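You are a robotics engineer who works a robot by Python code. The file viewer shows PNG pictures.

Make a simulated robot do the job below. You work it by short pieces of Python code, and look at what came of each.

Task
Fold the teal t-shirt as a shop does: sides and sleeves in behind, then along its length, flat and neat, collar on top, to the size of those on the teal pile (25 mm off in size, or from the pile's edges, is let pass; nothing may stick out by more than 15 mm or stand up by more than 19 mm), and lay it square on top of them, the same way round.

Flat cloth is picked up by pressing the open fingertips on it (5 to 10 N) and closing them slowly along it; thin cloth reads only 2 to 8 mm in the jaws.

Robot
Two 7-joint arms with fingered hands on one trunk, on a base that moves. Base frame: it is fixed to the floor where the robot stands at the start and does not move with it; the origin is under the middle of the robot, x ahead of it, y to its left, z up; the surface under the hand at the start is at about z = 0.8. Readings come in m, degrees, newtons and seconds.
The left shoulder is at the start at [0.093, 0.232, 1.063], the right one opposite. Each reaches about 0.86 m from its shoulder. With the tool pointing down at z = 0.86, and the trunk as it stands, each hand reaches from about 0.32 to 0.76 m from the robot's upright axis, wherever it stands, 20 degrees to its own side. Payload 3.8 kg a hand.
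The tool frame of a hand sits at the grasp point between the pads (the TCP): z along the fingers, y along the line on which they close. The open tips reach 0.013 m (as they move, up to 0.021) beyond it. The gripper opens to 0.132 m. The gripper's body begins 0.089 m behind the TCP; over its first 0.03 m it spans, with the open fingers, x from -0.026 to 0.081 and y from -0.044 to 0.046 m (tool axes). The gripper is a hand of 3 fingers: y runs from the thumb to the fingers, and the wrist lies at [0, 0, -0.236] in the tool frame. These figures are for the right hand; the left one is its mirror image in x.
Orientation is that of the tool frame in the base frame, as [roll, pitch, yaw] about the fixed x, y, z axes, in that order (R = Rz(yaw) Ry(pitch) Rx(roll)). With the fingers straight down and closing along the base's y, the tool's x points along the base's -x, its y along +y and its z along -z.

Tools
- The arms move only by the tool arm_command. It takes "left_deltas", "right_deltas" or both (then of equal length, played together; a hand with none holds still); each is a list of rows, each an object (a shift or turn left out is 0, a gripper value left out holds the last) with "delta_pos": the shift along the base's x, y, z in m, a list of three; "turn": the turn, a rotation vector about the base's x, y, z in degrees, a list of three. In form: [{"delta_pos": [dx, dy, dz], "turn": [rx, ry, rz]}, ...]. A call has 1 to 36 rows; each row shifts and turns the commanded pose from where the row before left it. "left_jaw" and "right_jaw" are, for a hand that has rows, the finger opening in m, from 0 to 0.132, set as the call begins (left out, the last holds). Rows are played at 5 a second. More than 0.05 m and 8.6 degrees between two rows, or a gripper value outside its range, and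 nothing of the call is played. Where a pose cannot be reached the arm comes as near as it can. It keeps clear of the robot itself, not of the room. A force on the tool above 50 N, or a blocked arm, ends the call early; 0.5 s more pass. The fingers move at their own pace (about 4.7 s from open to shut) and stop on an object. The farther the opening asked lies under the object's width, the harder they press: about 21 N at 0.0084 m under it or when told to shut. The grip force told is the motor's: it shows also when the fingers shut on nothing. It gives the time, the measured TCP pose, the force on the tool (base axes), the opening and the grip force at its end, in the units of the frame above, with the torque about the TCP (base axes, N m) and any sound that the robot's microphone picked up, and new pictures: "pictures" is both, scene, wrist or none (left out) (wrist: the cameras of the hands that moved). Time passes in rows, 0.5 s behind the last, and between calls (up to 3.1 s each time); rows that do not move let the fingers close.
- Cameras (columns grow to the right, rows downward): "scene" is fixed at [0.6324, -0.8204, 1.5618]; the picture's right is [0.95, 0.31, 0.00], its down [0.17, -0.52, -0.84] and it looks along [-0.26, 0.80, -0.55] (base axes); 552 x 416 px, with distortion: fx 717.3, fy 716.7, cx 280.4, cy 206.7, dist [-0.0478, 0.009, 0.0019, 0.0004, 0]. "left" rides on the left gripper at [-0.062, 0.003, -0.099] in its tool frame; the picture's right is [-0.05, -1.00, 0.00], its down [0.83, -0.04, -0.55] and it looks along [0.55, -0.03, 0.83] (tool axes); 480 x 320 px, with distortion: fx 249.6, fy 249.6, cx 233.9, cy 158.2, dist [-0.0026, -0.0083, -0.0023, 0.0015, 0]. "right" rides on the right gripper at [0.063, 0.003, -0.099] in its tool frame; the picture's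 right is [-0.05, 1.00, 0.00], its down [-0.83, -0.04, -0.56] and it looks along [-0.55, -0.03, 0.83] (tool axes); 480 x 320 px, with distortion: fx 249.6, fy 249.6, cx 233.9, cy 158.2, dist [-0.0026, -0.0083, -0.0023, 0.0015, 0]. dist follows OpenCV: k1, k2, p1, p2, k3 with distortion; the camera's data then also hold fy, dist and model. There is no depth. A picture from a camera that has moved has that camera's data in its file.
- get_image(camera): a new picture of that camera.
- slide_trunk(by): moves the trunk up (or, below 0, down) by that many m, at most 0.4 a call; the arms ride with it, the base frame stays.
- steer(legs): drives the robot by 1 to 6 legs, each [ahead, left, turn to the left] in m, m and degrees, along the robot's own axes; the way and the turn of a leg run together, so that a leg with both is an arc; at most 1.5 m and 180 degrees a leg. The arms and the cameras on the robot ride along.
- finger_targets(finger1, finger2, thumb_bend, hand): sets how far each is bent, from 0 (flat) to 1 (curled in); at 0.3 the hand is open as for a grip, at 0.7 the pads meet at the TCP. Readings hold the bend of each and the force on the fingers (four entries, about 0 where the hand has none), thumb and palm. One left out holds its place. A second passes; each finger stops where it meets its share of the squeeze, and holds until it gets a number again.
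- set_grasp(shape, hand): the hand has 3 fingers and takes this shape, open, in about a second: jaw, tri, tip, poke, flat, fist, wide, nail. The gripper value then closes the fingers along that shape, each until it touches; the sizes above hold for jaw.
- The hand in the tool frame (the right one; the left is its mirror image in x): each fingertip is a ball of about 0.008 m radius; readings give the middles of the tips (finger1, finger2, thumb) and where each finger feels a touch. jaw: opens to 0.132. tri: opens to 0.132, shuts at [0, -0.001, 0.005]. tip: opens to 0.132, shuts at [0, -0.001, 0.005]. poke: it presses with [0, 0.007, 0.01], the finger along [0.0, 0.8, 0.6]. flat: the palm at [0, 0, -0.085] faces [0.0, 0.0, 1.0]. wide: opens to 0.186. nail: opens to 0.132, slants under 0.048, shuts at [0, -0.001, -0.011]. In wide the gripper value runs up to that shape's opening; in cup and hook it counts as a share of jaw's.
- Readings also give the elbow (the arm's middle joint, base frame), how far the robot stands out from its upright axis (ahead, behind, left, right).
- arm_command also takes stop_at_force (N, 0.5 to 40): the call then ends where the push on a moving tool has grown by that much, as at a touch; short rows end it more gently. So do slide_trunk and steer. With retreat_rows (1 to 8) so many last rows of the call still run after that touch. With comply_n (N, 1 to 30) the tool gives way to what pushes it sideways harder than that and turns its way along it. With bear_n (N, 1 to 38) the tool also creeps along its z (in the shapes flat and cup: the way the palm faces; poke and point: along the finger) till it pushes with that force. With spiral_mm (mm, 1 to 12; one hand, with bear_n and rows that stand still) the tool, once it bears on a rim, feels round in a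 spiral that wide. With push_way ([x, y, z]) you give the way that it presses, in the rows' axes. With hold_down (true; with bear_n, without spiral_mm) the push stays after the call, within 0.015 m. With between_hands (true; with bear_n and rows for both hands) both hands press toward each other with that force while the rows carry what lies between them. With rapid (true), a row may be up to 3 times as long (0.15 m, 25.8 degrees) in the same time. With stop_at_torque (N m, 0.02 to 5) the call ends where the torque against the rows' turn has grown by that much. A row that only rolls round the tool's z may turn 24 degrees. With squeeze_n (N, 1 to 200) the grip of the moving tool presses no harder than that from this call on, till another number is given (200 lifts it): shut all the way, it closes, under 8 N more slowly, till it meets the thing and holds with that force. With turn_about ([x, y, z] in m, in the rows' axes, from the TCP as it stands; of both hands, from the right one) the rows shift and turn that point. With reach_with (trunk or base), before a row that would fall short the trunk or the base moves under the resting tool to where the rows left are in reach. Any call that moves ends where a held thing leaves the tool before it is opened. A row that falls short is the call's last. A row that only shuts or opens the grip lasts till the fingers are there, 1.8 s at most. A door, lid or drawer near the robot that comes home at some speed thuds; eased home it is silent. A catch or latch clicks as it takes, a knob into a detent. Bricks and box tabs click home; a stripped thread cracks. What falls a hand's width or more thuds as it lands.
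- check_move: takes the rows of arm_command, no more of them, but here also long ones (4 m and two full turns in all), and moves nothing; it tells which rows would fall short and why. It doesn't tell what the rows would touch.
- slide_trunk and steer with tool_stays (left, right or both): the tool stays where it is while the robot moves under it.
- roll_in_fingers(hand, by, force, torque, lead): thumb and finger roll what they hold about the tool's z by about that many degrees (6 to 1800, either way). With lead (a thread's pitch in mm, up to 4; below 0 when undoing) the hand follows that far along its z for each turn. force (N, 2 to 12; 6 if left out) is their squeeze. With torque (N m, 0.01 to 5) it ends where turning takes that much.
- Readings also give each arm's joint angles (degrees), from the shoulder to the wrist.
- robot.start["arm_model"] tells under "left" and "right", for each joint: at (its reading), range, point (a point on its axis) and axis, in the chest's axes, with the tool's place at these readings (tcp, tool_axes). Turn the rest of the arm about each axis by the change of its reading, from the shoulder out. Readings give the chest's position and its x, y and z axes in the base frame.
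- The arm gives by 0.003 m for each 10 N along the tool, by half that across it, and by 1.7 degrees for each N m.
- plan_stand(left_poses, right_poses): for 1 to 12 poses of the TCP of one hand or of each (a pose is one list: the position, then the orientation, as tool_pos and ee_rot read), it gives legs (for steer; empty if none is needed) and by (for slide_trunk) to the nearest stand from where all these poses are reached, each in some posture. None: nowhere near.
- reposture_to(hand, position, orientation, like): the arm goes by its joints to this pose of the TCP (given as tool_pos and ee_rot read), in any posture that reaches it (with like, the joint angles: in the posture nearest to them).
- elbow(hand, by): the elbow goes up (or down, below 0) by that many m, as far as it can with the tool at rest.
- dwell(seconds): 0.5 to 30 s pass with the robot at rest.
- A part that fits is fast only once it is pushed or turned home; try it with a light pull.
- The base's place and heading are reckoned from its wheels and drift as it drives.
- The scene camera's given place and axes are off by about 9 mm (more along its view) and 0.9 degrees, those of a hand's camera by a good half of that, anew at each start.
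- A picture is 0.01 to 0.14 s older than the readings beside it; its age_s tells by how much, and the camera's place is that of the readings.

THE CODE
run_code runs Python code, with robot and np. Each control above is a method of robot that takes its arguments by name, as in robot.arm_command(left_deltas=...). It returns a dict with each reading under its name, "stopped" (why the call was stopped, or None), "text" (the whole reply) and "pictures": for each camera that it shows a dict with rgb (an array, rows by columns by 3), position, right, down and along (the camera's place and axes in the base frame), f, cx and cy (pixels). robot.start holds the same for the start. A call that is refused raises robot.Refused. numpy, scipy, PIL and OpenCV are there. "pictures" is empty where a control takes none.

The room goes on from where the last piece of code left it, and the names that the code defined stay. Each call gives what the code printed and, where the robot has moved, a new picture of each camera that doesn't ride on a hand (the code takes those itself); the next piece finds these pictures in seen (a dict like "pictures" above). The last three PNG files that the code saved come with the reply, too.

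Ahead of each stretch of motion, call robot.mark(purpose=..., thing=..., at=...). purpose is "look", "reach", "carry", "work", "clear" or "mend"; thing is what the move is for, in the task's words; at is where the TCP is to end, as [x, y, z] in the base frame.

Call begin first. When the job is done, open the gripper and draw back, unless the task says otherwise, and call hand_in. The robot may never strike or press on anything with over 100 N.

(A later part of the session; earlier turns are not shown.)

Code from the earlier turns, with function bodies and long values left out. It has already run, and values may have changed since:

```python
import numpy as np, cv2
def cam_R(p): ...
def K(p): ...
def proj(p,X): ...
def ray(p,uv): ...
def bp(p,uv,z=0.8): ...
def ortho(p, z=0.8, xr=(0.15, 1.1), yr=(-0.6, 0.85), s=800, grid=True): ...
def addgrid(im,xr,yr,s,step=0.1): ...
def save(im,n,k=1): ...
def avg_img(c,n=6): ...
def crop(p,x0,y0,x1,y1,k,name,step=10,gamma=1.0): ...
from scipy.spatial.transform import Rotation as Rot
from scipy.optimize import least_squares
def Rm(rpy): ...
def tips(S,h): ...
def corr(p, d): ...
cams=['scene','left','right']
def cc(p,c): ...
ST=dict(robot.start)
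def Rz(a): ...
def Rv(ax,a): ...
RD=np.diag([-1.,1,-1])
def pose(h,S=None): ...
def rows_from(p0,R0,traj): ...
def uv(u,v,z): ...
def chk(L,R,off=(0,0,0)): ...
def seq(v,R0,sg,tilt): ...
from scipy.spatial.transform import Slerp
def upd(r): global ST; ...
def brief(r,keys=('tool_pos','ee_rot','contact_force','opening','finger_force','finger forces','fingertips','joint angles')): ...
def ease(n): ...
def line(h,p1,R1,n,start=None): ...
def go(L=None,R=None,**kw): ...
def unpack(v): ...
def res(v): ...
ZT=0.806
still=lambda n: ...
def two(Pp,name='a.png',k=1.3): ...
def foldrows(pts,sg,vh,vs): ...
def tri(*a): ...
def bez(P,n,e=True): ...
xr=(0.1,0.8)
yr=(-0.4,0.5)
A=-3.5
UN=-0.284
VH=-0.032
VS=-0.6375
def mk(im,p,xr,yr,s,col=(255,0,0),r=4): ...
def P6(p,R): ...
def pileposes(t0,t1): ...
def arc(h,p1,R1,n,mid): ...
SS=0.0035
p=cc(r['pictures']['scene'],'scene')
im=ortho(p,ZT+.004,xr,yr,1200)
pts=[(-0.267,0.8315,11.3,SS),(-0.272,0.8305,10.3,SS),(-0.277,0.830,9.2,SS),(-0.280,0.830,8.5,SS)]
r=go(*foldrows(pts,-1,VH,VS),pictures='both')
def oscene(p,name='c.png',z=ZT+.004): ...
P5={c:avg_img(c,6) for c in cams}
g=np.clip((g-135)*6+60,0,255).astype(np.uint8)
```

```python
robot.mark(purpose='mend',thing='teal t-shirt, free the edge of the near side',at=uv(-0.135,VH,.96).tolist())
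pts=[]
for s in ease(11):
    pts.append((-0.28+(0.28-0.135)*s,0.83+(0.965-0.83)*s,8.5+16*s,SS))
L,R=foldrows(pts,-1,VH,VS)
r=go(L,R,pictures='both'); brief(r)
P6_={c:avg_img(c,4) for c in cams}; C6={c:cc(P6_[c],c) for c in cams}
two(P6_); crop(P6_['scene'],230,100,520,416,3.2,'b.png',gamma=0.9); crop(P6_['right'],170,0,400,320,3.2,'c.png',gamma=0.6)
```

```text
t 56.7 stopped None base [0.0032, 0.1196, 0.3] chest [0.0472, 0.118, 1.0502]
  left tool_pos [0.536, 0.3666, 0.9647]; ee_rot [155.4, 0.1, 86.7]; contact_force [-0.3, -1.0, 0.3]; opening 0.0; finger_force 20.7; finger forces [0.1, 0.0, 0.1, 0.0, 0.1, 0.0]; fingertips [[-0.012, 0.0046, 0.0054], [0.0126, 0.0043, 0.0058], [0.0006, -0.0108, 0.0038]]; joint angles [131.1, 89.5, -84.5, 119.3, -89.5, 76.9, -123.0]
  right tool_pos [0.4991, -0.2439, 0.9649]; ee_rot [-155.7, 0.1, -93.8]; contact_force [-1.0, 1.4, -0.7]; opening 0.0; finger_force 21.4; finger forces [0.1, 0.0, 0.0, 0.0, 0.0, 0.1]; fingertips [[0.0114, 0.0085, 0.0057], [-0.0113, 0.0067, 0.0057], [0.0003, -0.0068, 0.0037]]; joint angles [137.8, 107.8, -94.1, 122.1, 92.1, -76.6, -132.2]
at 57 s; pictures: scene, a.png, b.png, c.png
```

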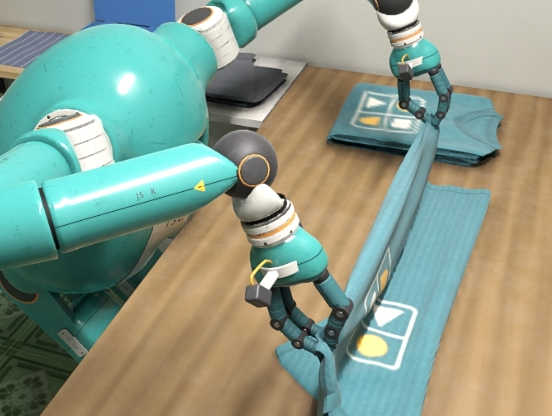

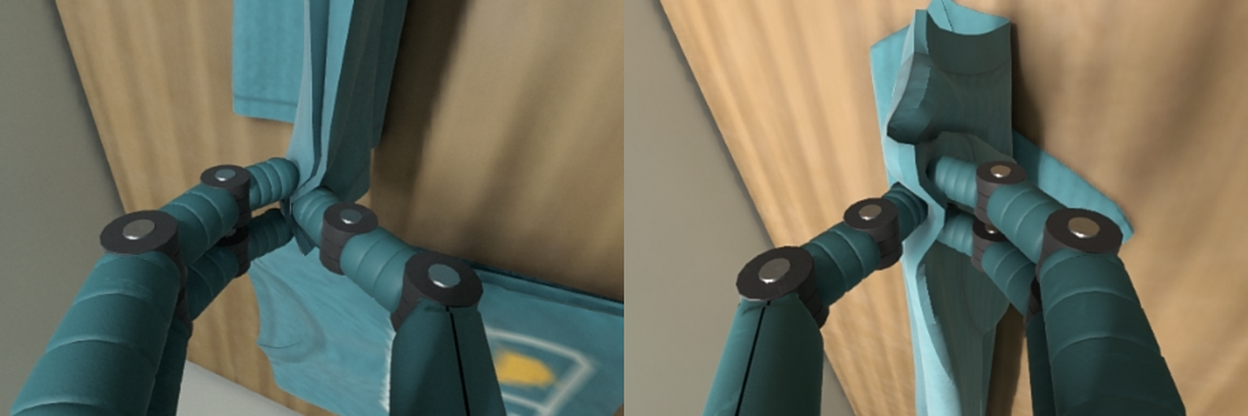

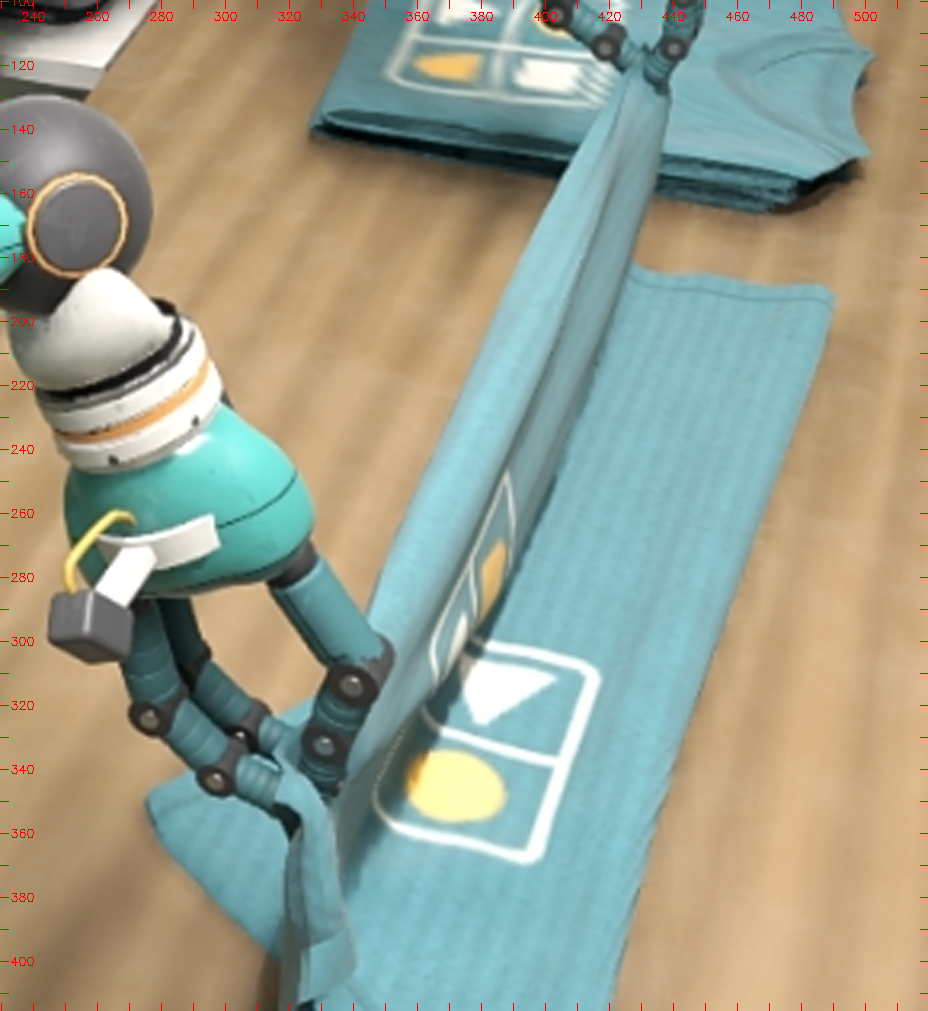

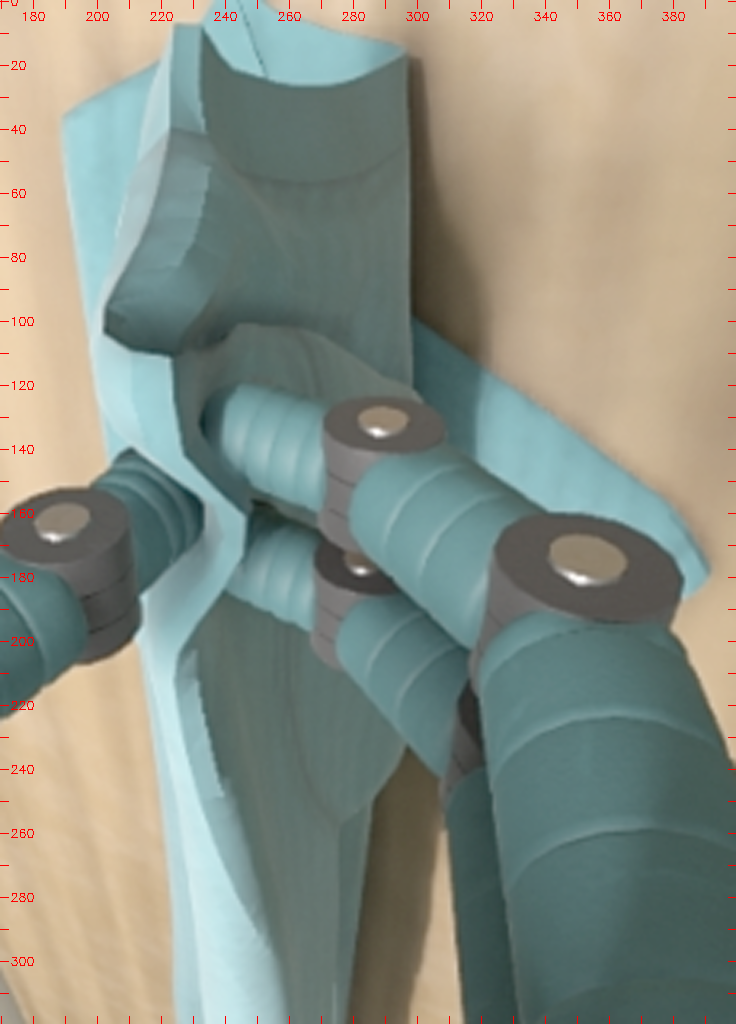

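```python
robot.mark(purpose='mend',thing='teal t-shirt, lay the near side in behind again',at=uv(-0.29,VH,.83).tolist())
pts=[(-0.136,0.961,24,SS),(-0.140,0.952,24,SS),(-0.149,0.941,23.5,SS),(-0.163,0.928,23,SS),(-0.176,0.915,22,SS),(-0.188,0.903,21,SS),(-0.202,0.893,20,SS),(-0.218,0.886,18.5,SS),(-0.234,0.877,16.5,SS),(-0.248,0.865,14.5,SS),(-0.261,0.853,12,SS),(-0.272,0.842,9.8,SS),(-0.281,0.834,7.8,SS),(-0.287,0.831,6.4,SS),(-0.290,0.830,5.7,SS)]
r=go(*foldrows(pts,-1,VH,VS),pictures='both'); brief(r); two(r['pictures']); save(r['pictures']['scene']['rgb'],'b.png',2); oscene(r['pictures']['scene'])
```

```text
t 60.9 stopped None base [0.0032, 0.1196, 0.3] chest [0.0472, 0.1179, 1.0506]
  left tool_pos [0.3817, 0.3765, 0.8299]; ee_rot [174.4, 0.2, 86.5]; contact_force [0.7, -1.5, 0.7]; opening 0.0; finger_force 21.3; finger forces [0.0, 0.1, 0.1, 0.1, 0.0, 0.0]; fingertips [[-0.012, 0.0046, 0.0054], [0.0112, 0.0042, 0.0048], [0.0006, -0.0108, 0.0038]]; joint angles [119.8, 96.6, -92.2, 140.5, -89.7, 73.0, -113.4]
  right tool_pos [0.3439, -0.2351, 0.83]; ee_rot [-174.0, 0.3, -93.1]; contact_force [-0.3, 1.1, 0.0]; opening 0.0; finger_force 21.1; finger forces [0.0, 0.0, 0.0, 0.1, 0.2, 0.0]; fingertips [[0.0114, 0.0085, 0.0057], [-0.0113, 0.0067, 0.0057], [0.0003, -0.0068, 0.0037]]; joint angles [129.6, 119.2, -107.2, 142.8, 89.3, -73.1, -127.5]
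at 61 s; pictures: scene, a.png, b.png, c.png
```

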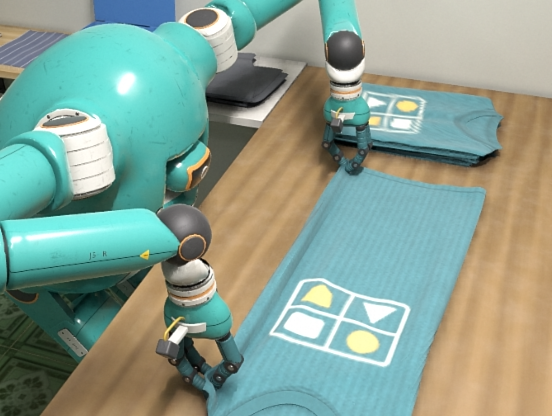

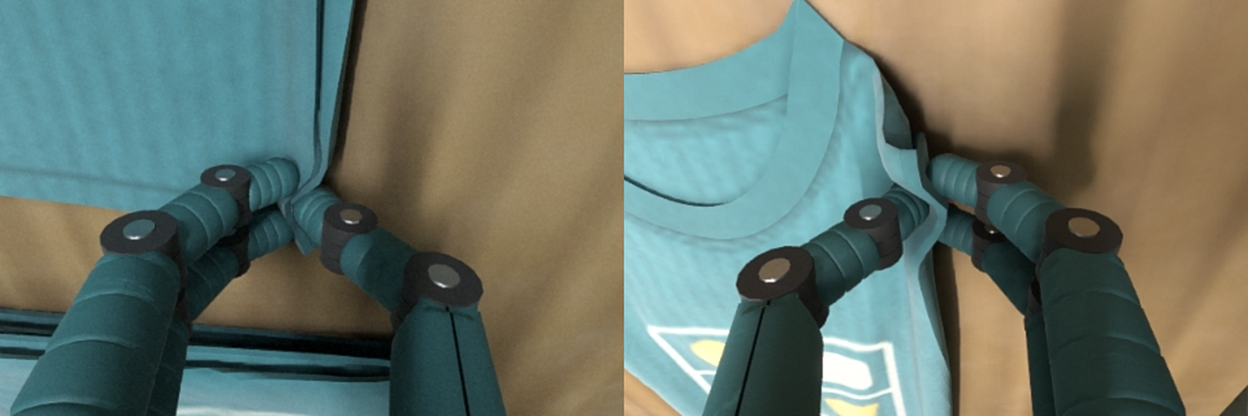

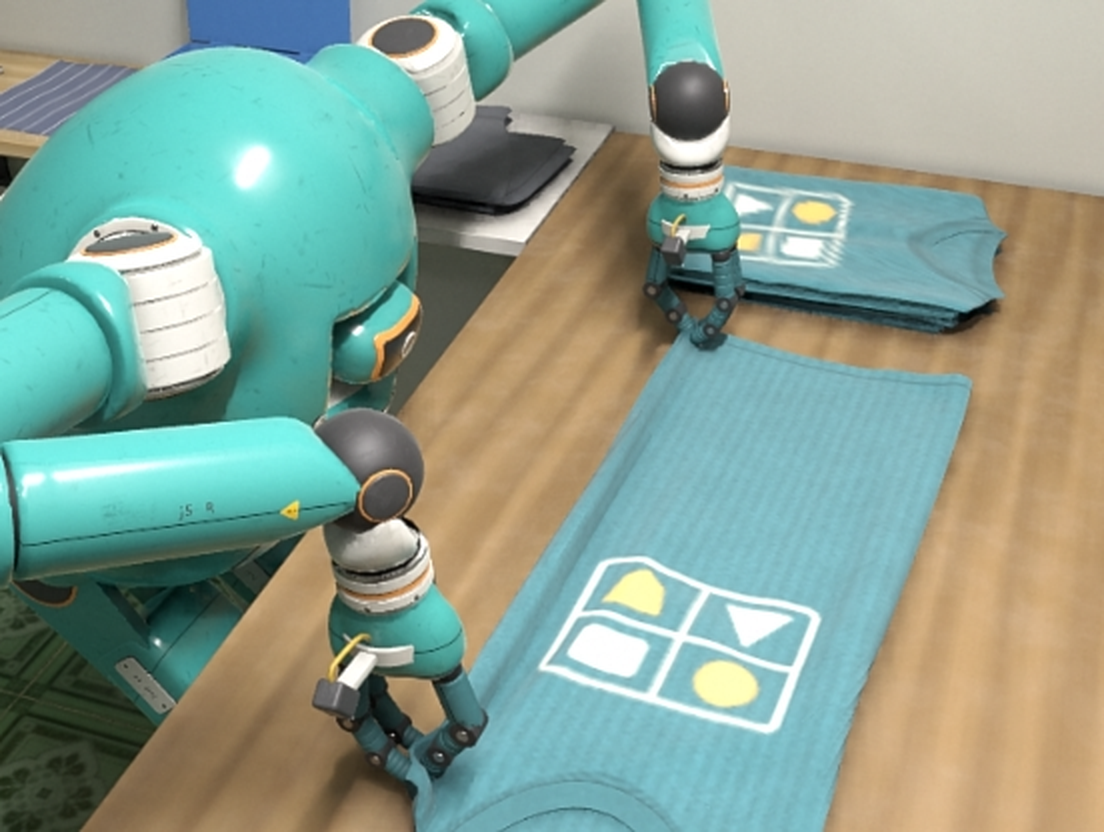

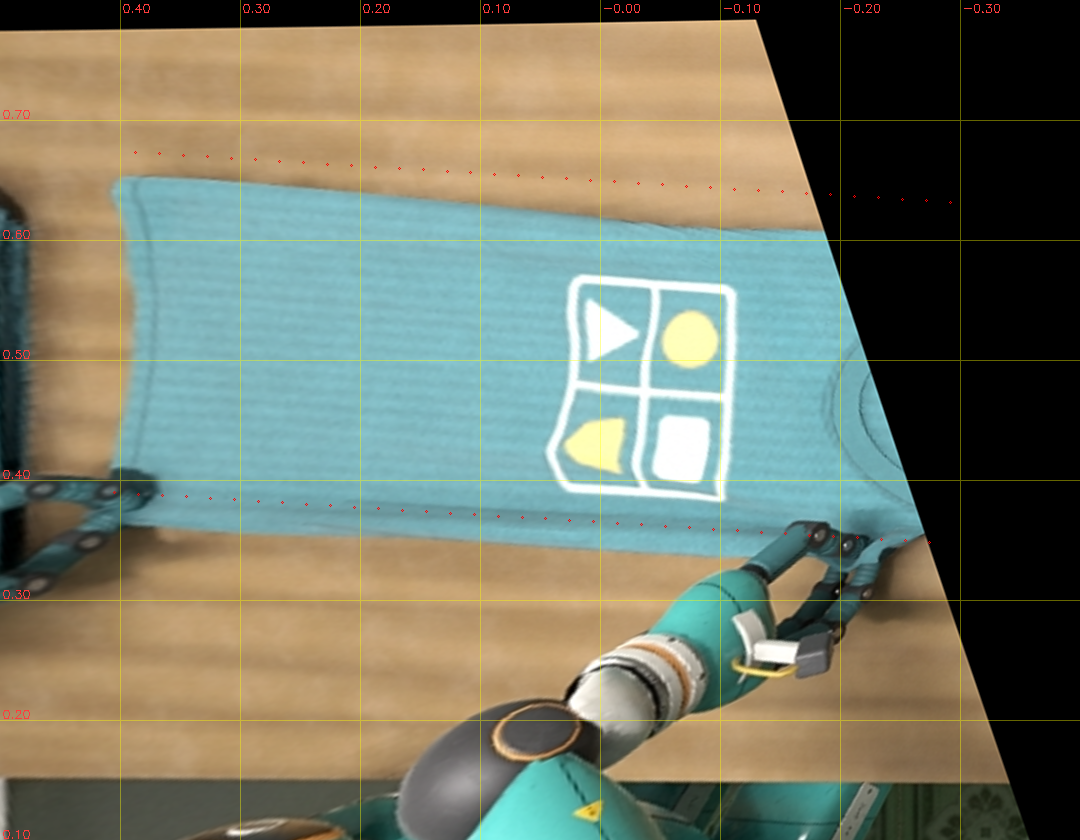

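```python
def enh(p,x0,y0,x1,y1,k,name,clip=4):
    q=dict(p); lab=cv2.cvtColor(p['rgb'],cv2.COLOR_RGB2LAB); lab[...,0]=cv2.createCLAHE(clip,(6,4)).apply(lab[...,0]); q['rgb']=cv2.cvtColor(lab,cv2.COLOR_LAB2RGB); crop(q,x0,y0,x1,y1,k,name)
enh(P6_['left'],170,0,340,180,5,'a.png'); enh(P6_['right'],200,180,340,320,6,'b.png')
P7={c:avg_img(c,8) for c in cams}; C7={c:cc(P7[c],c) for c in cams}
enh(P7['scene'],220,160,500,416,4,'c.png',8)
```

```text
at 61 s; pictures: a.png, b.png, c.png
```

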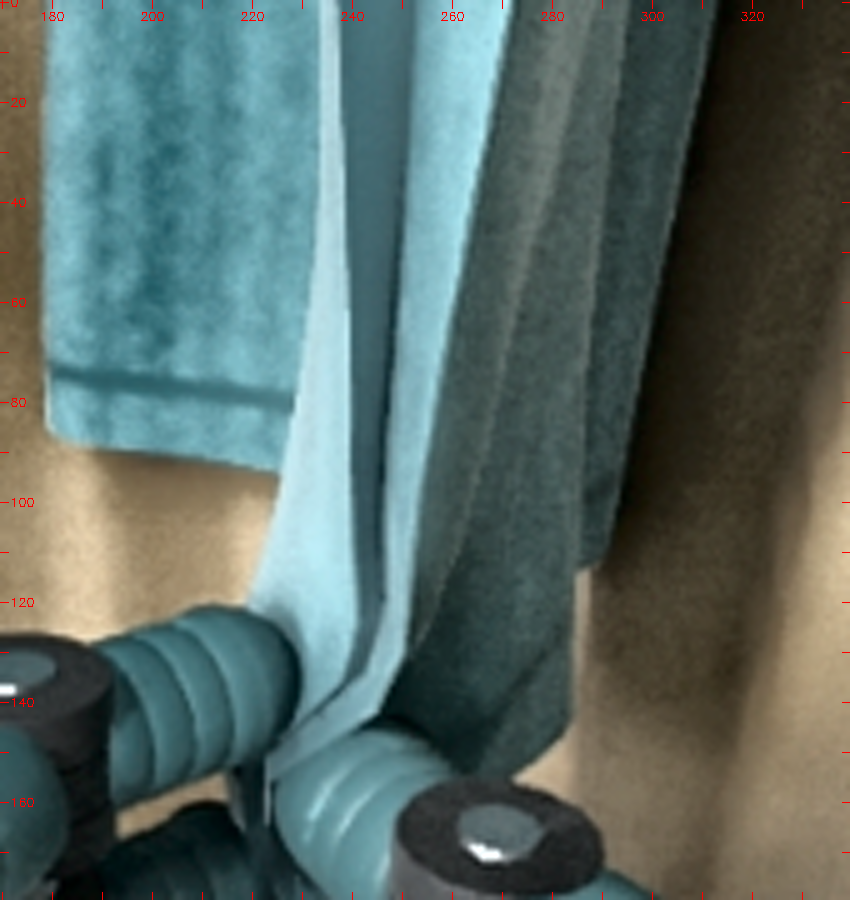

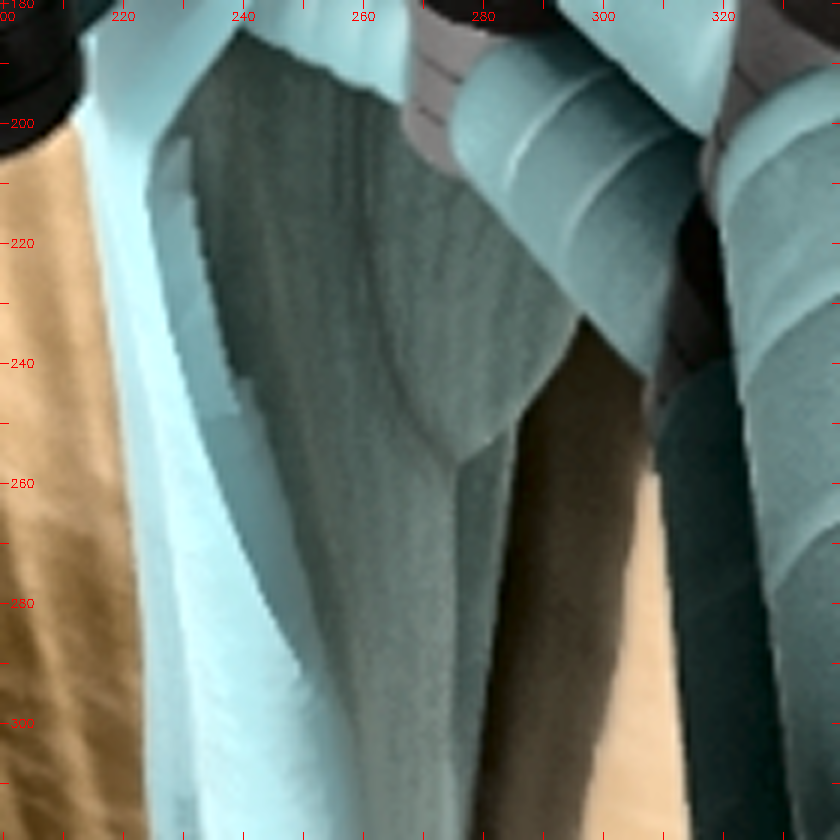

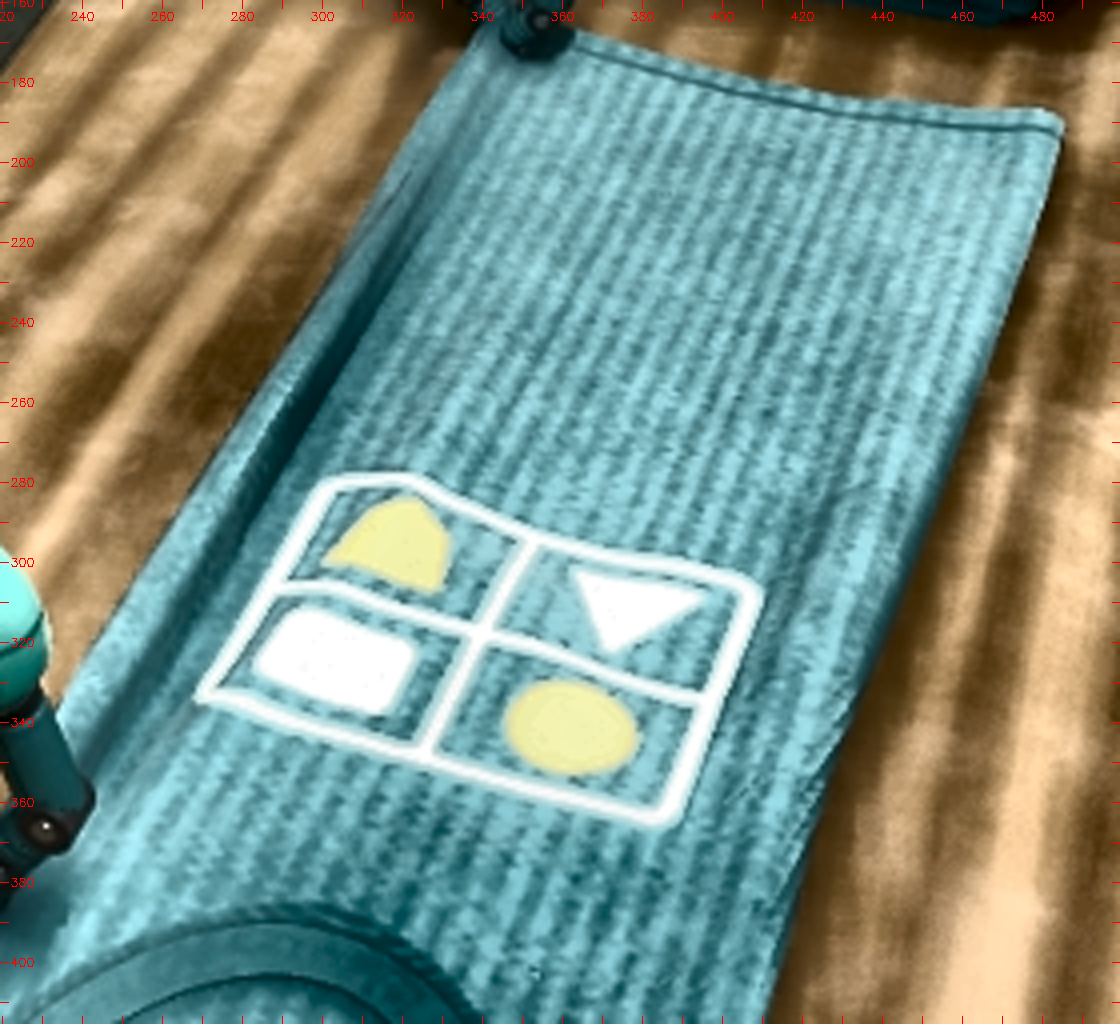

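```python
robot.mark(purpose='clear',thing='teal t-shirt, let go of the near fold',at=uv(-0.304,VH,.831).tolist())
pts=[(-0.290,0.830,5.7,0.002),(-0.290,0.830,5.7,0.001),(-0.291,0.830,5.4,0.001),(-0.293,0.830,4.9,0.001),(-0.296,0.830,4.2,0.001),(-0.299,0.830,3.4,0.001),(-0.302,0.8305,2.7,0.001),(-0.304,0.831,2.2,0.001)]
r=go(*foldrows(pts,-1,VH,VS),left_jaw=0.05,right_jaw=0.05,pictures='both'); brief(r); two(r['pictures']); save(r['pictures']['scene']['rgb'],'b.png',2); oscene(r['pictures']['scene'])
```

```text
t 63.0 stopped None base [0.0032, 0.1196, 0.3] chest [0.0473, 0.118, 1.0506]
  left tool_pos [0.3684, 0.3753, 0.8308]; ee_rot [177.7, 0.0, 86.6]; contact_force [0.0, -0.3, 0.4]; opening 0.05; finger_force 0.1; finger forces [0.0, 0.0, 0.0, 0.0, 0.0, 0.0]; fingertips [[-0.0117, 0.0333, 0.006], [0.0125, 0.0329, 0.0051], [-0.0005, -0.0346, 0.0034]]; joint angles [119.9, 96.1, -91.7, 140.5, -86.3, 74.8, -113.7]
  right tool_pos [0.3308, -0.232, 0.8309]; ee_rot [-177.9, -0.2, -93.6]; contact_force [-0.4, 0.0, -0.4]; opening 0.0514; finger_force 0.1; finger forces [0.0, 0.0, 0.0, 0.1, 0.1, 0.0]; fingertips [[0.0114, 0.0333, 0.0056], [-0.0118, 0.0336, 0.0041], [0.0, -0.0339, 0.0042]]; joint angles [129.3, 118.0, -106.3, 142.5, 92.7, -76.0, -126.9]
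at 63 s; pictures: scene, a.png, b.png, c.png
```

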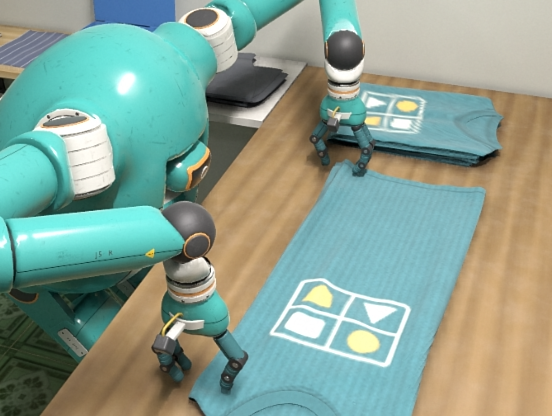

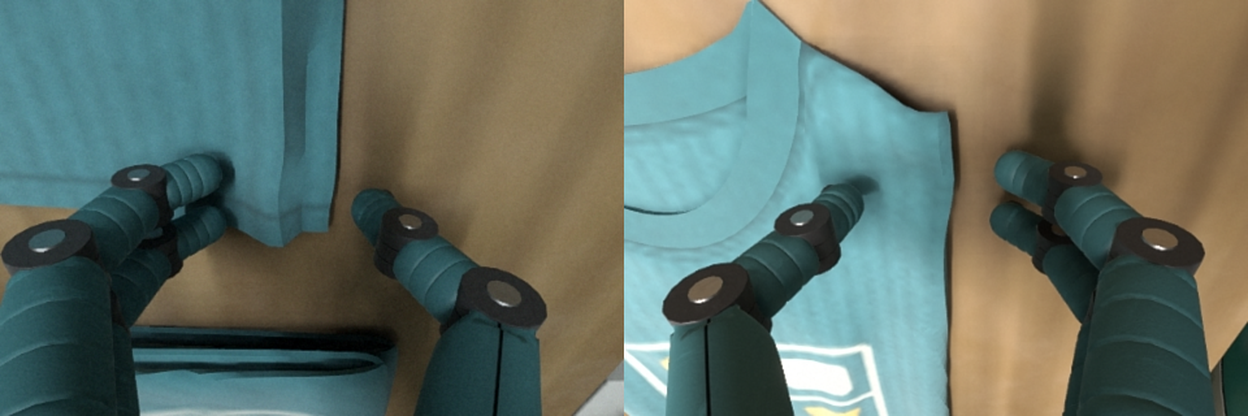

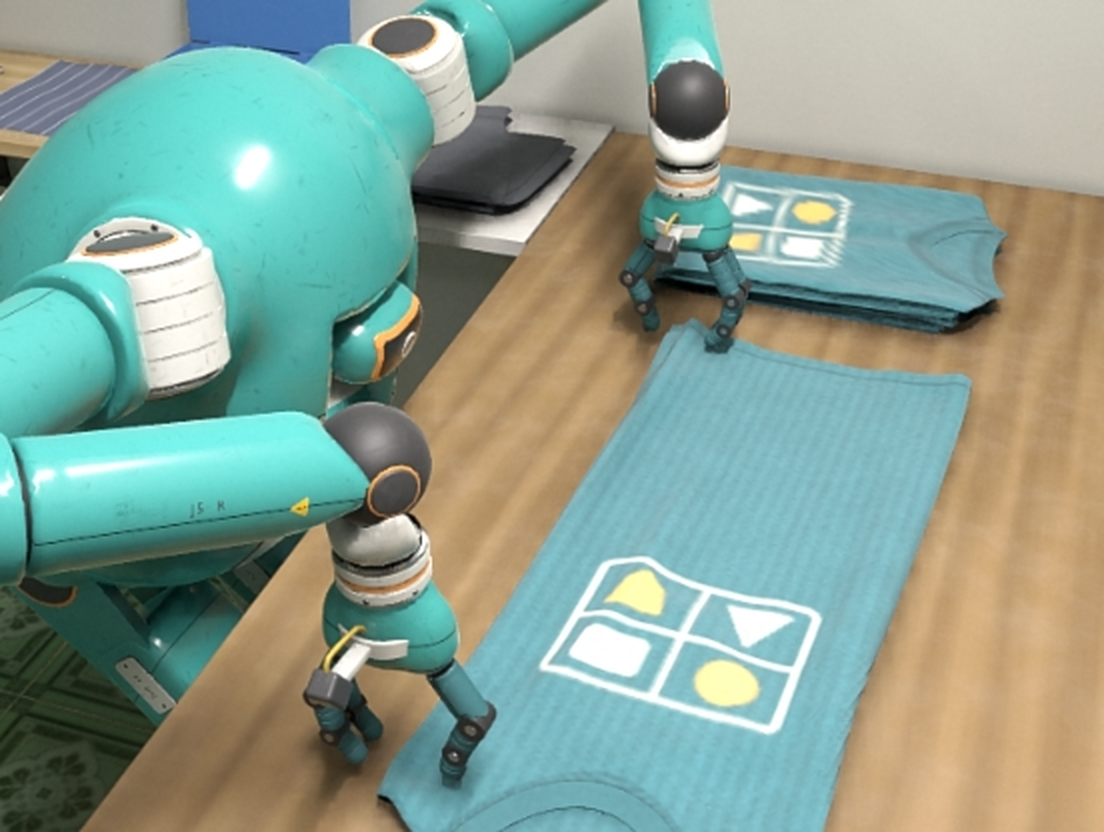

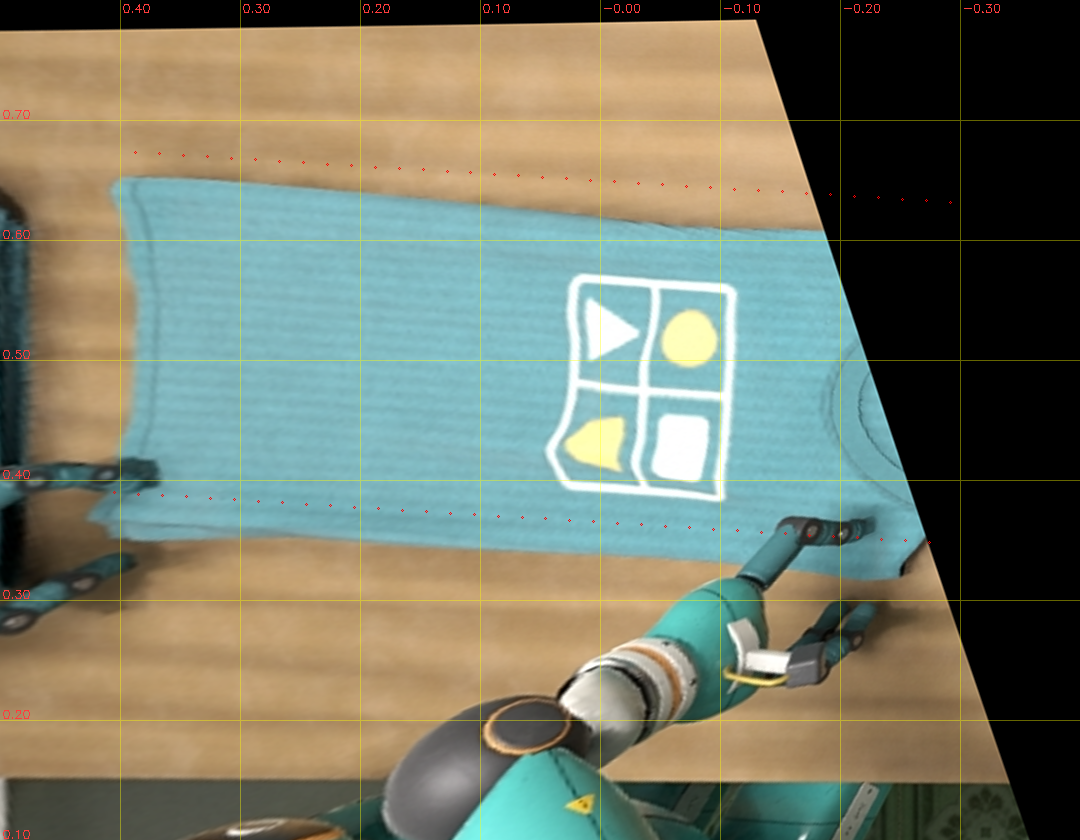

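```python
P8={c:avg_img(c,6) for c in cams}; C8={c:cc(P8[c],c) for c in cams}
crop(P8['left'],120,60,330,240,4.5,'a.png',gamma=0.8); crop(P8['scene'],310,145,390,205,12,'b.png')
print(tri((C8['left'],(216,190)),(C8['scene'],(347,160))))
AM=robot.start['arm_model']
def fk(h,q):
    m=AM[h]; Rr=np.eye(3); t=np.zeros(3); pts=[]
    for i in range(7):
        a=np.array(m['axis'][i]); p=np.array(m['point'][i]); pts.append(Rr@p+t)
        Ri=Rot.from_rotvec(a/np.linalg.norm(a)*np.radians(q[i]-m['at'][i])).as_matrix()
        t=Rr@(p-Ri@p)+t; Rr=Rr@Ri
    return Rr@np.array(m['tcp'])+t, Rr@np.array(m['tool_axes']).T, pts
CH_R=np.array(robot.start['chest axes']).T; CH_P=np.array([0.0467,0.0,1.0498])
for h in('left','right'):
    p,R,_=fk(h,ST[h+'_joint angles']); print(np.array(ST['chest axes']).T@p+np.array(ST['chest position']),ST[h+'_tool_pos'],np.degrees(Rot.from_matrix((np.array(ST['chest axes']).T@R)@pose(h)[1].T).magnitude()))
def ik(h,p,R,base,q0,dz=0,margin=3):
    Rb=Rz(base[2]); Rc=Rb@CH_R; pc=np.array([base[0],base[1],dz])+Rb@CH_P
    pl=Rc.T@(np.array(p)-pc); Rl=Rc.T@R; rg=np.array(AM[h]['range']); q0=np.clip(q0,rg[:,0]+margin+.01,rg[:,1]-margin-.01)
    def f(q):
        a,b,_=fk(h,q); return np.r_[(a-pl)*1000,np.degrees(Rot.from_matrix(b@Rl.T).as_rotvec())*3,(q-q0)*0.01]
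    s=least_squares(f,q0,bounds=(rg[:,0]+margin,rg[:,1]-margin),max_nfev=60)
    return s.x,np.linalg.norm(s.fun[:6]),Rc@fk(h,s.x)[2][3]+pc
R0=Rz(A)@RD
for base in [(0,.12,0),(0,.12,-10),(0,0.06,0)]:
    for h,p in [('left',[0.597,0.05,0.818]),('right',[0.368,0.065,0.818])]:
        print(base,h,ik(h,p,R0,base,np.array(AM[h]['at'])))
chk([(np.array([0.45,0.3,0.93]),Rz(A-60)@RD),(np.array([0.597,0.05,0.92]),R0),(np.array([0.597,0.05,0.818]),R0)],[(np.array([0.36,-0.15,0.93]),Rz(A+60)@RD),(np.array([0.368,0.065,0.92]),R0),(np.array([0.368,0.065,0.818]),R0)])
```

```text
(array([0.3751, 0.4015, 0.822 ]), [[-1.1, 0.9], [-0.3, 0.2]])
[0.3686 0.3754 0.8305] [0.3684, 0.3753, 0.8308] 0.050249066405137245
[ 0.3314 -0.2322  0.8309] [0.3308, -0.232, 0.8309] 0.055827459552881376
(0, 0.12, 0) left (array([126.4599,  19.132 , -91.6337,  49.6687, -74.1587,  81.9356, -37.6248]), np.float64(0.005360803539130316), array([0.4074, 0.2789, 1.0881]))
(0, 0.12, 0) right (array([121.4421,  53.1102, -84.8913, 127.6592,  93.9237, -79.0306,  14.0027]), np.float64(0.003354078025846982), array([ 0.3923, -0.228 ,  1.109 ]))
(0, 0.12, -10) left (array([124.511 ,  37.7425, -92.5758,  69.2755, -75.7909,  79.2966, -27.2137]), np.float64(0.001660595229175073), array([0.4525, 0.3075, 1.1025]))
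(0, 0.12, -10) right (array([124.0311,  41.2424, -85.0785, 118.2452,  95.0268, -79.1047,   6.6682]), np.float64(0.0027152813785307106), array([ 0.3548, -0.2289,  1.1081]))
(0, 0.06, 0) left (array([125.2195,  30.6871, -91.828 ,  63.2839, -75.5441,  80.2564, -35.8811]), np.float64(0.002545609384553738), array([0.415 , 0.2835, 1.0975]))
(0, 0.06, 0) right (array([124.0962,  42.0137, -85.2439, 119.6394,  94.9493, -78.8691,  17.292 ]), np.float64(0.003280340215370882), array([ 0.4091, -0.2261,  1.1093]))
every row is in reach
left fingertips at the last pose, as now bent (base frame): [[0.61, 0.082, 0.812], [0.587, 0.083, 0.813], [0.594, 0.016, 0.814]]
right fingertips at the last pose, as now bent (base frame): [[0.358, 0.098, 0.813], [0.382, 0.097, 0.813], [0.366, 0.031, 0.814]]
at 63 s; pictures: scene, a.png, b.png
```

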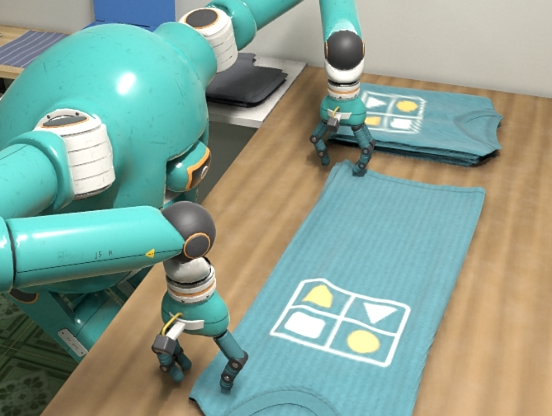

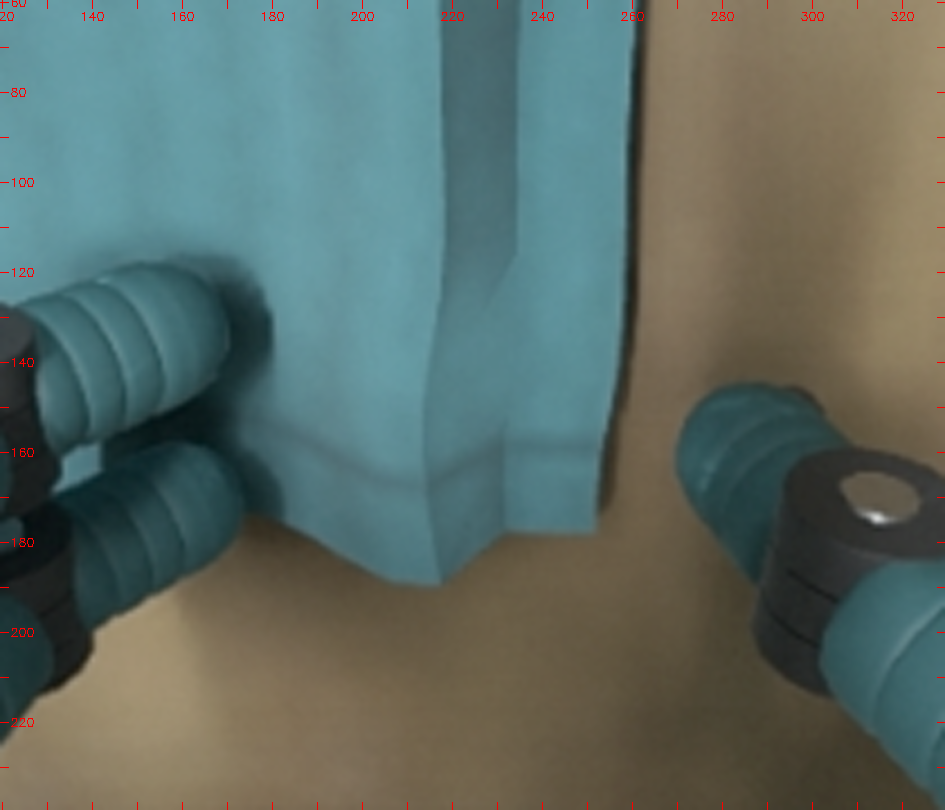

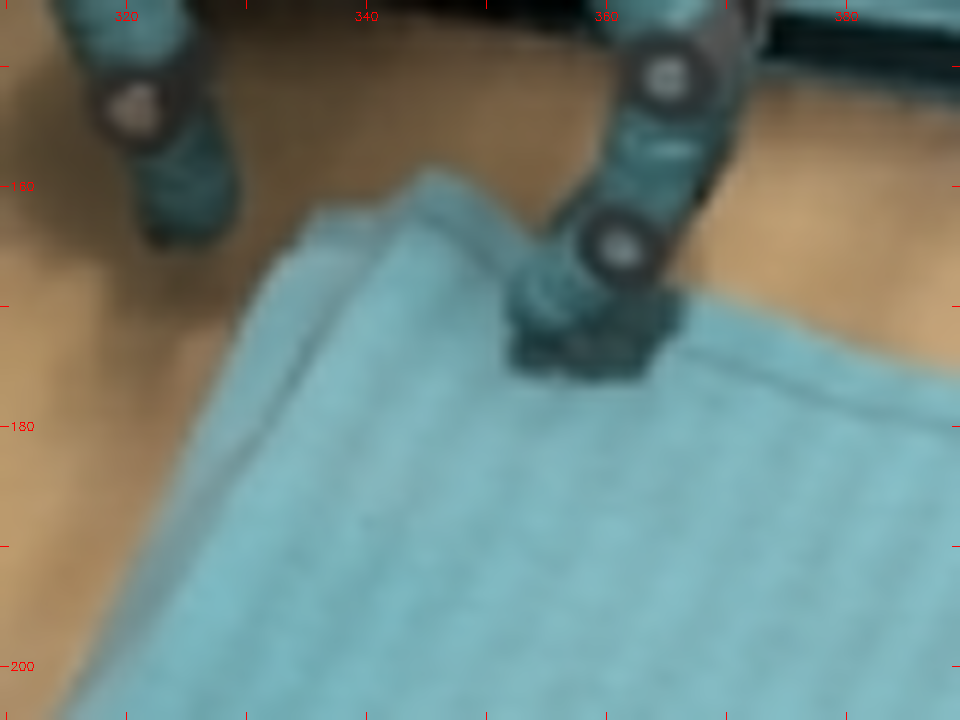

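```python
def lay(t0,t1,x0=0.705):
    out=[]
    for x,z,t in [(x0,1.19,t0),(0.60,1.13,t0-8),(0.47,1.0,(t0+t1)/2),(0.337,0.86,t1),(0.30,0.865,t1-5)]:
        R=Rv([0,1,0],-t)@Rz(90)@RD; out.append((np.array([x,0.752,z]),np.array([x,0.512,z]),R))
    return out
qL0=np.array([126.5,19.1,-91.6,49.7,-74.2,81.9,-37.6]); qR0=np.array([121.4,53.1,-84.9,127.7,93.9,-79,14.])
for base in [(0,.26,15),(0,.26,25),(0,.22,25),(0,.26,35)]:
  for t0,t1 in [(85,25),(70,25)]:
    print(base,t0,t1); qL=qL0+[0,20,0,20,0,0,90]; qR=qR0+[0,0,0,-60,0,0,-90]
    for pl,pr,R in lay(t0,t1):
        qL,eL,elL=ik('left',pl,R,base,qL); qR,eR,elR=ik('right',pr,R,base,qR)
        print('  ',qL.round(),round(eL,1),elL.round(2),'|',qR.round(),round(eR,1),elR.round(2))
```

```text
(0, 0.26, 15) 85 25
   [ 123.   78.  -77.   76. -114.   20.   36.] 0.0 [0.18 0.78 1.14] | [147.  20. -95.  57.  38. -80. -90.] 0.0 [0.39 0.22 1.2 ]
   [ 120.   97.  -77.  102. -117.   26.   45.] 0.0 [0.08 0.82 1.14] | [148.  21. -91.  79.  45. -97. -80.] 0.0 [0.39 0.22 1.21]
   [ 116.  114.  -82.  122. -100.   36.   32.] 0.0 [-0.02  0.82  1.14] | [ 142.   16.  -83.   91.   62. -107.  -65.] 0.0 [0.39 0.24 1.17]
   [109. 120. -88. 130. -89.  52.  22.] 0.0 [-0.05  0.81  1.15] | [ 128.    9.  -76.   95.   75. -103.  -53.] 0.0 [0.4  0.26 1.09]
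   [110. 124. -87. 132. -85.  58.  19.] 0.0 [-0.07  0.8   1.15] | [ 127.    7.  -73.   96.   79. -103.  -50.] 0.0 [0.39 0.27 1.08]
(0, 0.26, 15) 70 25
   [131.  73. -78.  65. -89.  39.  12.] 0.0 [0.2  0.76 1.17] | [ 153.   16. -101.   43.   64.  -74. -102.] 0.0 [0.37 0.24 1.22]
   [130.  92. -80.  93. -93.  45.  23.] 0.0 [0.11 0.81 1.16] | [157.  21. -99.  70.  70. -86. -85.] 0.0 [0.36 0.21 1.25]
   [124. 111. -86. 117. -92.  47.  26.] 0.0 [0.   0.82 1.14] | [154.  18. -94.  89.  80. -92. -65.] 0.0 [0.37 0.23 1.23]
   [116. 120. -94. 130. -90.  53.  22.] 0.0 [-0.05  0.81  1.14] | [143.  10. -90.  95.  89. -86. -50.] 0.0 [0.38 0.26 1.16]
   [116. 124. -92. 132. -86.  59.  19.] 0.0 [-0.07  0.81  1.14] | [143.  10. -87.  96.  93. -86. -49.] 0.0 [0.38 0.27 1.16]
(0, 0.26, 25) 85 25
   [ 128.   60.  -80.   63. -101.   17.   23.] 0.0 [0.18 0.76 1.15] | [146.  36. -97.  73.  37. -89. -86.] 0.0 [0.44 0.21 1.22]
   [ 122.   80.  -77.   93. -116.   26.   41.] 0.0 [0.08 0.81 1.14] | [ 147.   34.  -93.   91.   46. -104.  -76.] 0.0 [0.43 0.22 1.22]
   [ 119.   96.  -82.  115. -102.   37.   33.] 0.0 [-0.01  0.82  1.14] | [ 140.   27.  -85.  101.   65. -112.  -58.] 0.0 [0.43 0.26 1.18]
   [115. 102. -89. 123. -91.  54.  24.] 0.0 [-0.05  0.82  1.13] | [ 126.   19.  -78.  104.   78. -104.  -44.] 0.0 [0.44 0.29 1.09]
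   [116. 106. -88. 126. -87.  60.  22.] 0.0 [-0.07  0.82  1.14] | [ 126.   17.  -75.  105.   82. -104.  -42.] 0.0 [0.43 0.3  1.09]
(0, 0.26, 25) 70 25
   [133.  53. -76.  48. -82.  39.   1.] 0.0 [0.2  0.73 1.17] | [ 152.   34. -100.   63.   58.  -83.  -95.] 0.0 [0.42 0.22 1.24]
   [131.  75. -80.  83. -91.  43.  20.] 0.0 [0.1  0.79 1.17] | [154.  35. -97.  83.  66. -95. -81.] 0.0 [0.41 0.21 1.25]
   [125.  93. -85. 110. -92.  46.  27.] 0.0 [0.   0.82 1.15] | [ 149.   29.  -92.   99.   79. -100.  -59.] 0.0 [0.42 0.25 1.22]
   [118. 102. -92. 123. -91.  54.  24.] 0.0 [-0.05  0.82  1.14] | [137.  20. -88. 104.  87. -92. -43.] 0.0 [0.42 0.29 1.15]
   [119. 106. -92. 126. -87.  60.  22.] 0.0 [-0.07  0.82  1.14] | [137.  19. -85. 105.  91. -91. -41.] 0.0 [0.42 0.3  1.15]
(0, 0.22, 25) 85 25
   [123.  59. -69.  54. -84.  21.  -2.] 0.0 [0.18 0.72 1.13] | [ 147.   27. -100.   61.   40.  -84.  -87.] 0.0 [0.42 0.22 1.21]
   [ 116.   80.  -70.   87. -103.   25.   24.] 0.0 [0.08 0.77 1.12] | [ 148.   27.  -96.   80.   48. -100.  -77.] 0.0 [0.41 0.22 1.22]
   [111.  97. -74. 108. -93.  37.  21.] 0.0 [-0.02  0.79  1.13] | [ 142.   21.  -86.   91.   65. -109.  -62.] 0.0 [0.41 0.25 1.18]
   [106. 103. -81. 117. -86.  54.  15.] 0.0 [-0.06  0.78  1.13] | [ 128.   14.  -78.   94.   77. -102.  -49.] 0.0 [0.41 0.27 1.09]
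   [107. 107. -80. 119. -83.  60.  13.] 0.0 [-0.07  0.78  1.13] | [ 128.   12.  -75.   94.   81. -103.  -47.] 0.0 [0.41 0.28 1.09]
(0, 0.22, 25) 70 25
   [132.  51. -72.  36. -75.  42. -14.] 0.0 [0.21 0.68 1.16] | [ 151.   24. -101.   48.   60.  -80.  -99.] 0.0 [0.4  0.23 1.23]
   [128.  75. -78.  76. -84.  43.   9.] 0.0 [0.1  0.76 1.16] | [153.  27. -97.  71.  67. -93. -84.] 0.0 [0.4  0.21 1.24]
   [122.  94. -83. 104. -86.  45.  16.] 0.0 [-0.    0.78  1.14] | [149.  23. -93.  88.  78. -99. -63.] 0.0 [0.4  0.24 1.21]
   [115. 104. -90. 117. -86.  53.  15.] 0.0 [-0.05  0.78  1.13] | [137.  15. -88.  94.  86. -92. -48.] 0.0 [0.4  0.27 1.14]
   [116. 107. -90. 119. -83.  60.  13.] 0.0 [-0.07  0.78  1.14] | [137.  14. -85.  94.  90. -92. -46.] 0.0 [0.4  0.28 1.14]
(0, 0.26, 35) 85 25
   [127.  38. -68.  41. -81.  21.  -8.] 0.0 [0.18 0.71 1.13] | [146.  51. -98.  87.  35. -96. -85.] 0.0 [0.48 0.21 1.22]
   [ 118.   61.  -65.   81. -111.   30.   28.] 0.0 [0.08 0.79 1.11] | [ 145.   48.  -93.  102.   46. -112.  -74.] 0.0 [0.47 0.23 1.22]
   [ 113.   78.  -70.  106. -102.   42.   29.] 0.0 [-0.01  0.82  1.11] | [ 144.   38.  -91.  111.   73. -112.  -50.] 0.0 [0.45 0.28 1.21]
   [109.  85. -77. 115. -92.  60.  23.] 0.0 [-0.05  0.83  1.11] | [ 130.   30.  -84.  113.   85. -100.  -35.] 0.0 [0.46 0.32 1.13]
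   [110.  88. -77. 118. -88.  65.  22.] 0.0 [-0.07  0.82  1.11] | [130.  28. -81. 113.  89. -99. -33.] 0.0 [0.45 0.33 1.12]
(0, 0.26, 35) 70 25
   [137.  25. -62.  11. -76.  43. -25.] 5.0 [0.22 0.63 1.17] | [147.  50. -92.  78.  49. -95. -94.] 0.0 [0.47 0.22 1.23]
   [128.  56. -70.  70. -91.  46.  12.] 0.0 [0.11 0.77 1.15] | [ 146.   49.  -88.   94.   60. -108.  -80.] 0.0 [0.47 0.22 1.23]
   [120.  76. -75. 100. -93.  49.  23.] 0.0 [0.   0.81 1.13] | [ 140.   41.  -85.  109.   75. -112.  -54.] 0.0 [0.47 0.27 1.19]
   [113.  85. -83. 115. -91.  58.  23.] 0.0 [-0.05  0.82  1.12] | [ 127.   30.  -81.  113.   83. -103.  -36.] 0.0 [0.46 0.32 1.11]
   [115.  89. -83. 118. -87.  63.  21.] 0.0 [-0.07  0.82  1.12] | [ 127.   28.  -78.  113.   87. -102.  -33.] 0.0 [0.45 0.33 1.11]
at 63 s; pictures: none, as the robot has not moved
```

```python
R0=Rz(-3.6)@RD
PL=np.array([0.599,0.050,0.0]); PR=np.array([0.367,0.0648,0.0])
robot.mark(purpose='reach',thing='teal t-shirt, both edges at the waist',at=(PL+[0,0,.82]).tolist())
def arc2(h,p1,R1,n,mid,lag=0.12):
    p0,Ra=pose(h); sl=Slerp([0,1],Rot.from_matrix([Ra,R1]))
    return [(p,sl(float(np.clip((s-lag*(1-s)**3)/1,0,1))).as_matrix()) for p,s in zip(bez([p0]+list(mid)+[p1],n),ease(n))]
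pl0,pr0=pose('left')[0],pose('right')[0]
L=arc2('left',PL+[0,0,.93],R0,17,[pl0+[0,0,0.11],PL+[-0.03,0.06,0.97]]); R=arc2('right',PR+[0,0,.93],R0,17,[pr0+[0.005,0,0.11],PR+[0,-0.06,0.97]])
r=go(L,R); brief(r)
P9={c:avg_img(c,4) for c in cams}; C9={c:cc(P9[c],c) for c in cams}; two(P9)
xr2=(0.28,0.70); yr2=(-0.2,0.3)
def marks(im,xr,yr,s):
    for P in (PL,PR):
        for a,b in [(0.012,.034),(-0.012,.034),(0,-.034)]: mk(im,P+Rz(-3.6)@np.array([a,b,0]),xr,yr,s,r=int(.008*s))
        mk(im,P,xr,yr,s,r=2)
    return im
save(np.hstack([marks(ortho(C9[c],0.812,xr2,yr2,1300),xr2,yr2,1300) for c in ['left','right']]),'b.png')
save(marks(ortho(C9['scene'],0.812,xr,yr,1200),xr,yr,1200),'c.png')
```

```text
t 66.9 stopped None base [0.0032, 0.1196, 0.3] chest [0.0472, 0.1179, 1.0501]
  left tool_pos [0.5985, 0.0497, 0.9298]; ee_rot [-180.0, -0.1, 176.1]; contact_force [0.3, 0.3, 0.7]; opening 0.0498; finger_force 0.2; finger forces [0.0, 0.1, 0.0, 0.1, 0.1, 0.0]; fingertips [[-0.0117, 0.0333, 0.006], [0.0125, 0.0329, 0.0051], [-0.0005, -0.0346, 0.0034]]; joint angles [136.9, 19.9, -91.9, 43.9, -66.3, 91.1, -42.0]
  right tool_pos [0.3664, 0.0649, 0.9297]; ee_rot [179.9, -0.2, 176.5]; contact_force [-0.6, 0.0, 0.0]; opening 0.0514; finger_force 0.0; finger forces [0.0, 0.0, 0.0, 0.0, 0.1, 0.0]; fingertips [[0.0114, 0.0333, 0.0056], [-0.0118, 0.0336, 0.0041], [0.0, -0.0339, 0.0042]]; joint angles [150.2, 57.4, -97.4, 124.2, 118.2, -72.7, 3.4]
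at 67 s; pictures: scene, a.png, b.png, c.png
```

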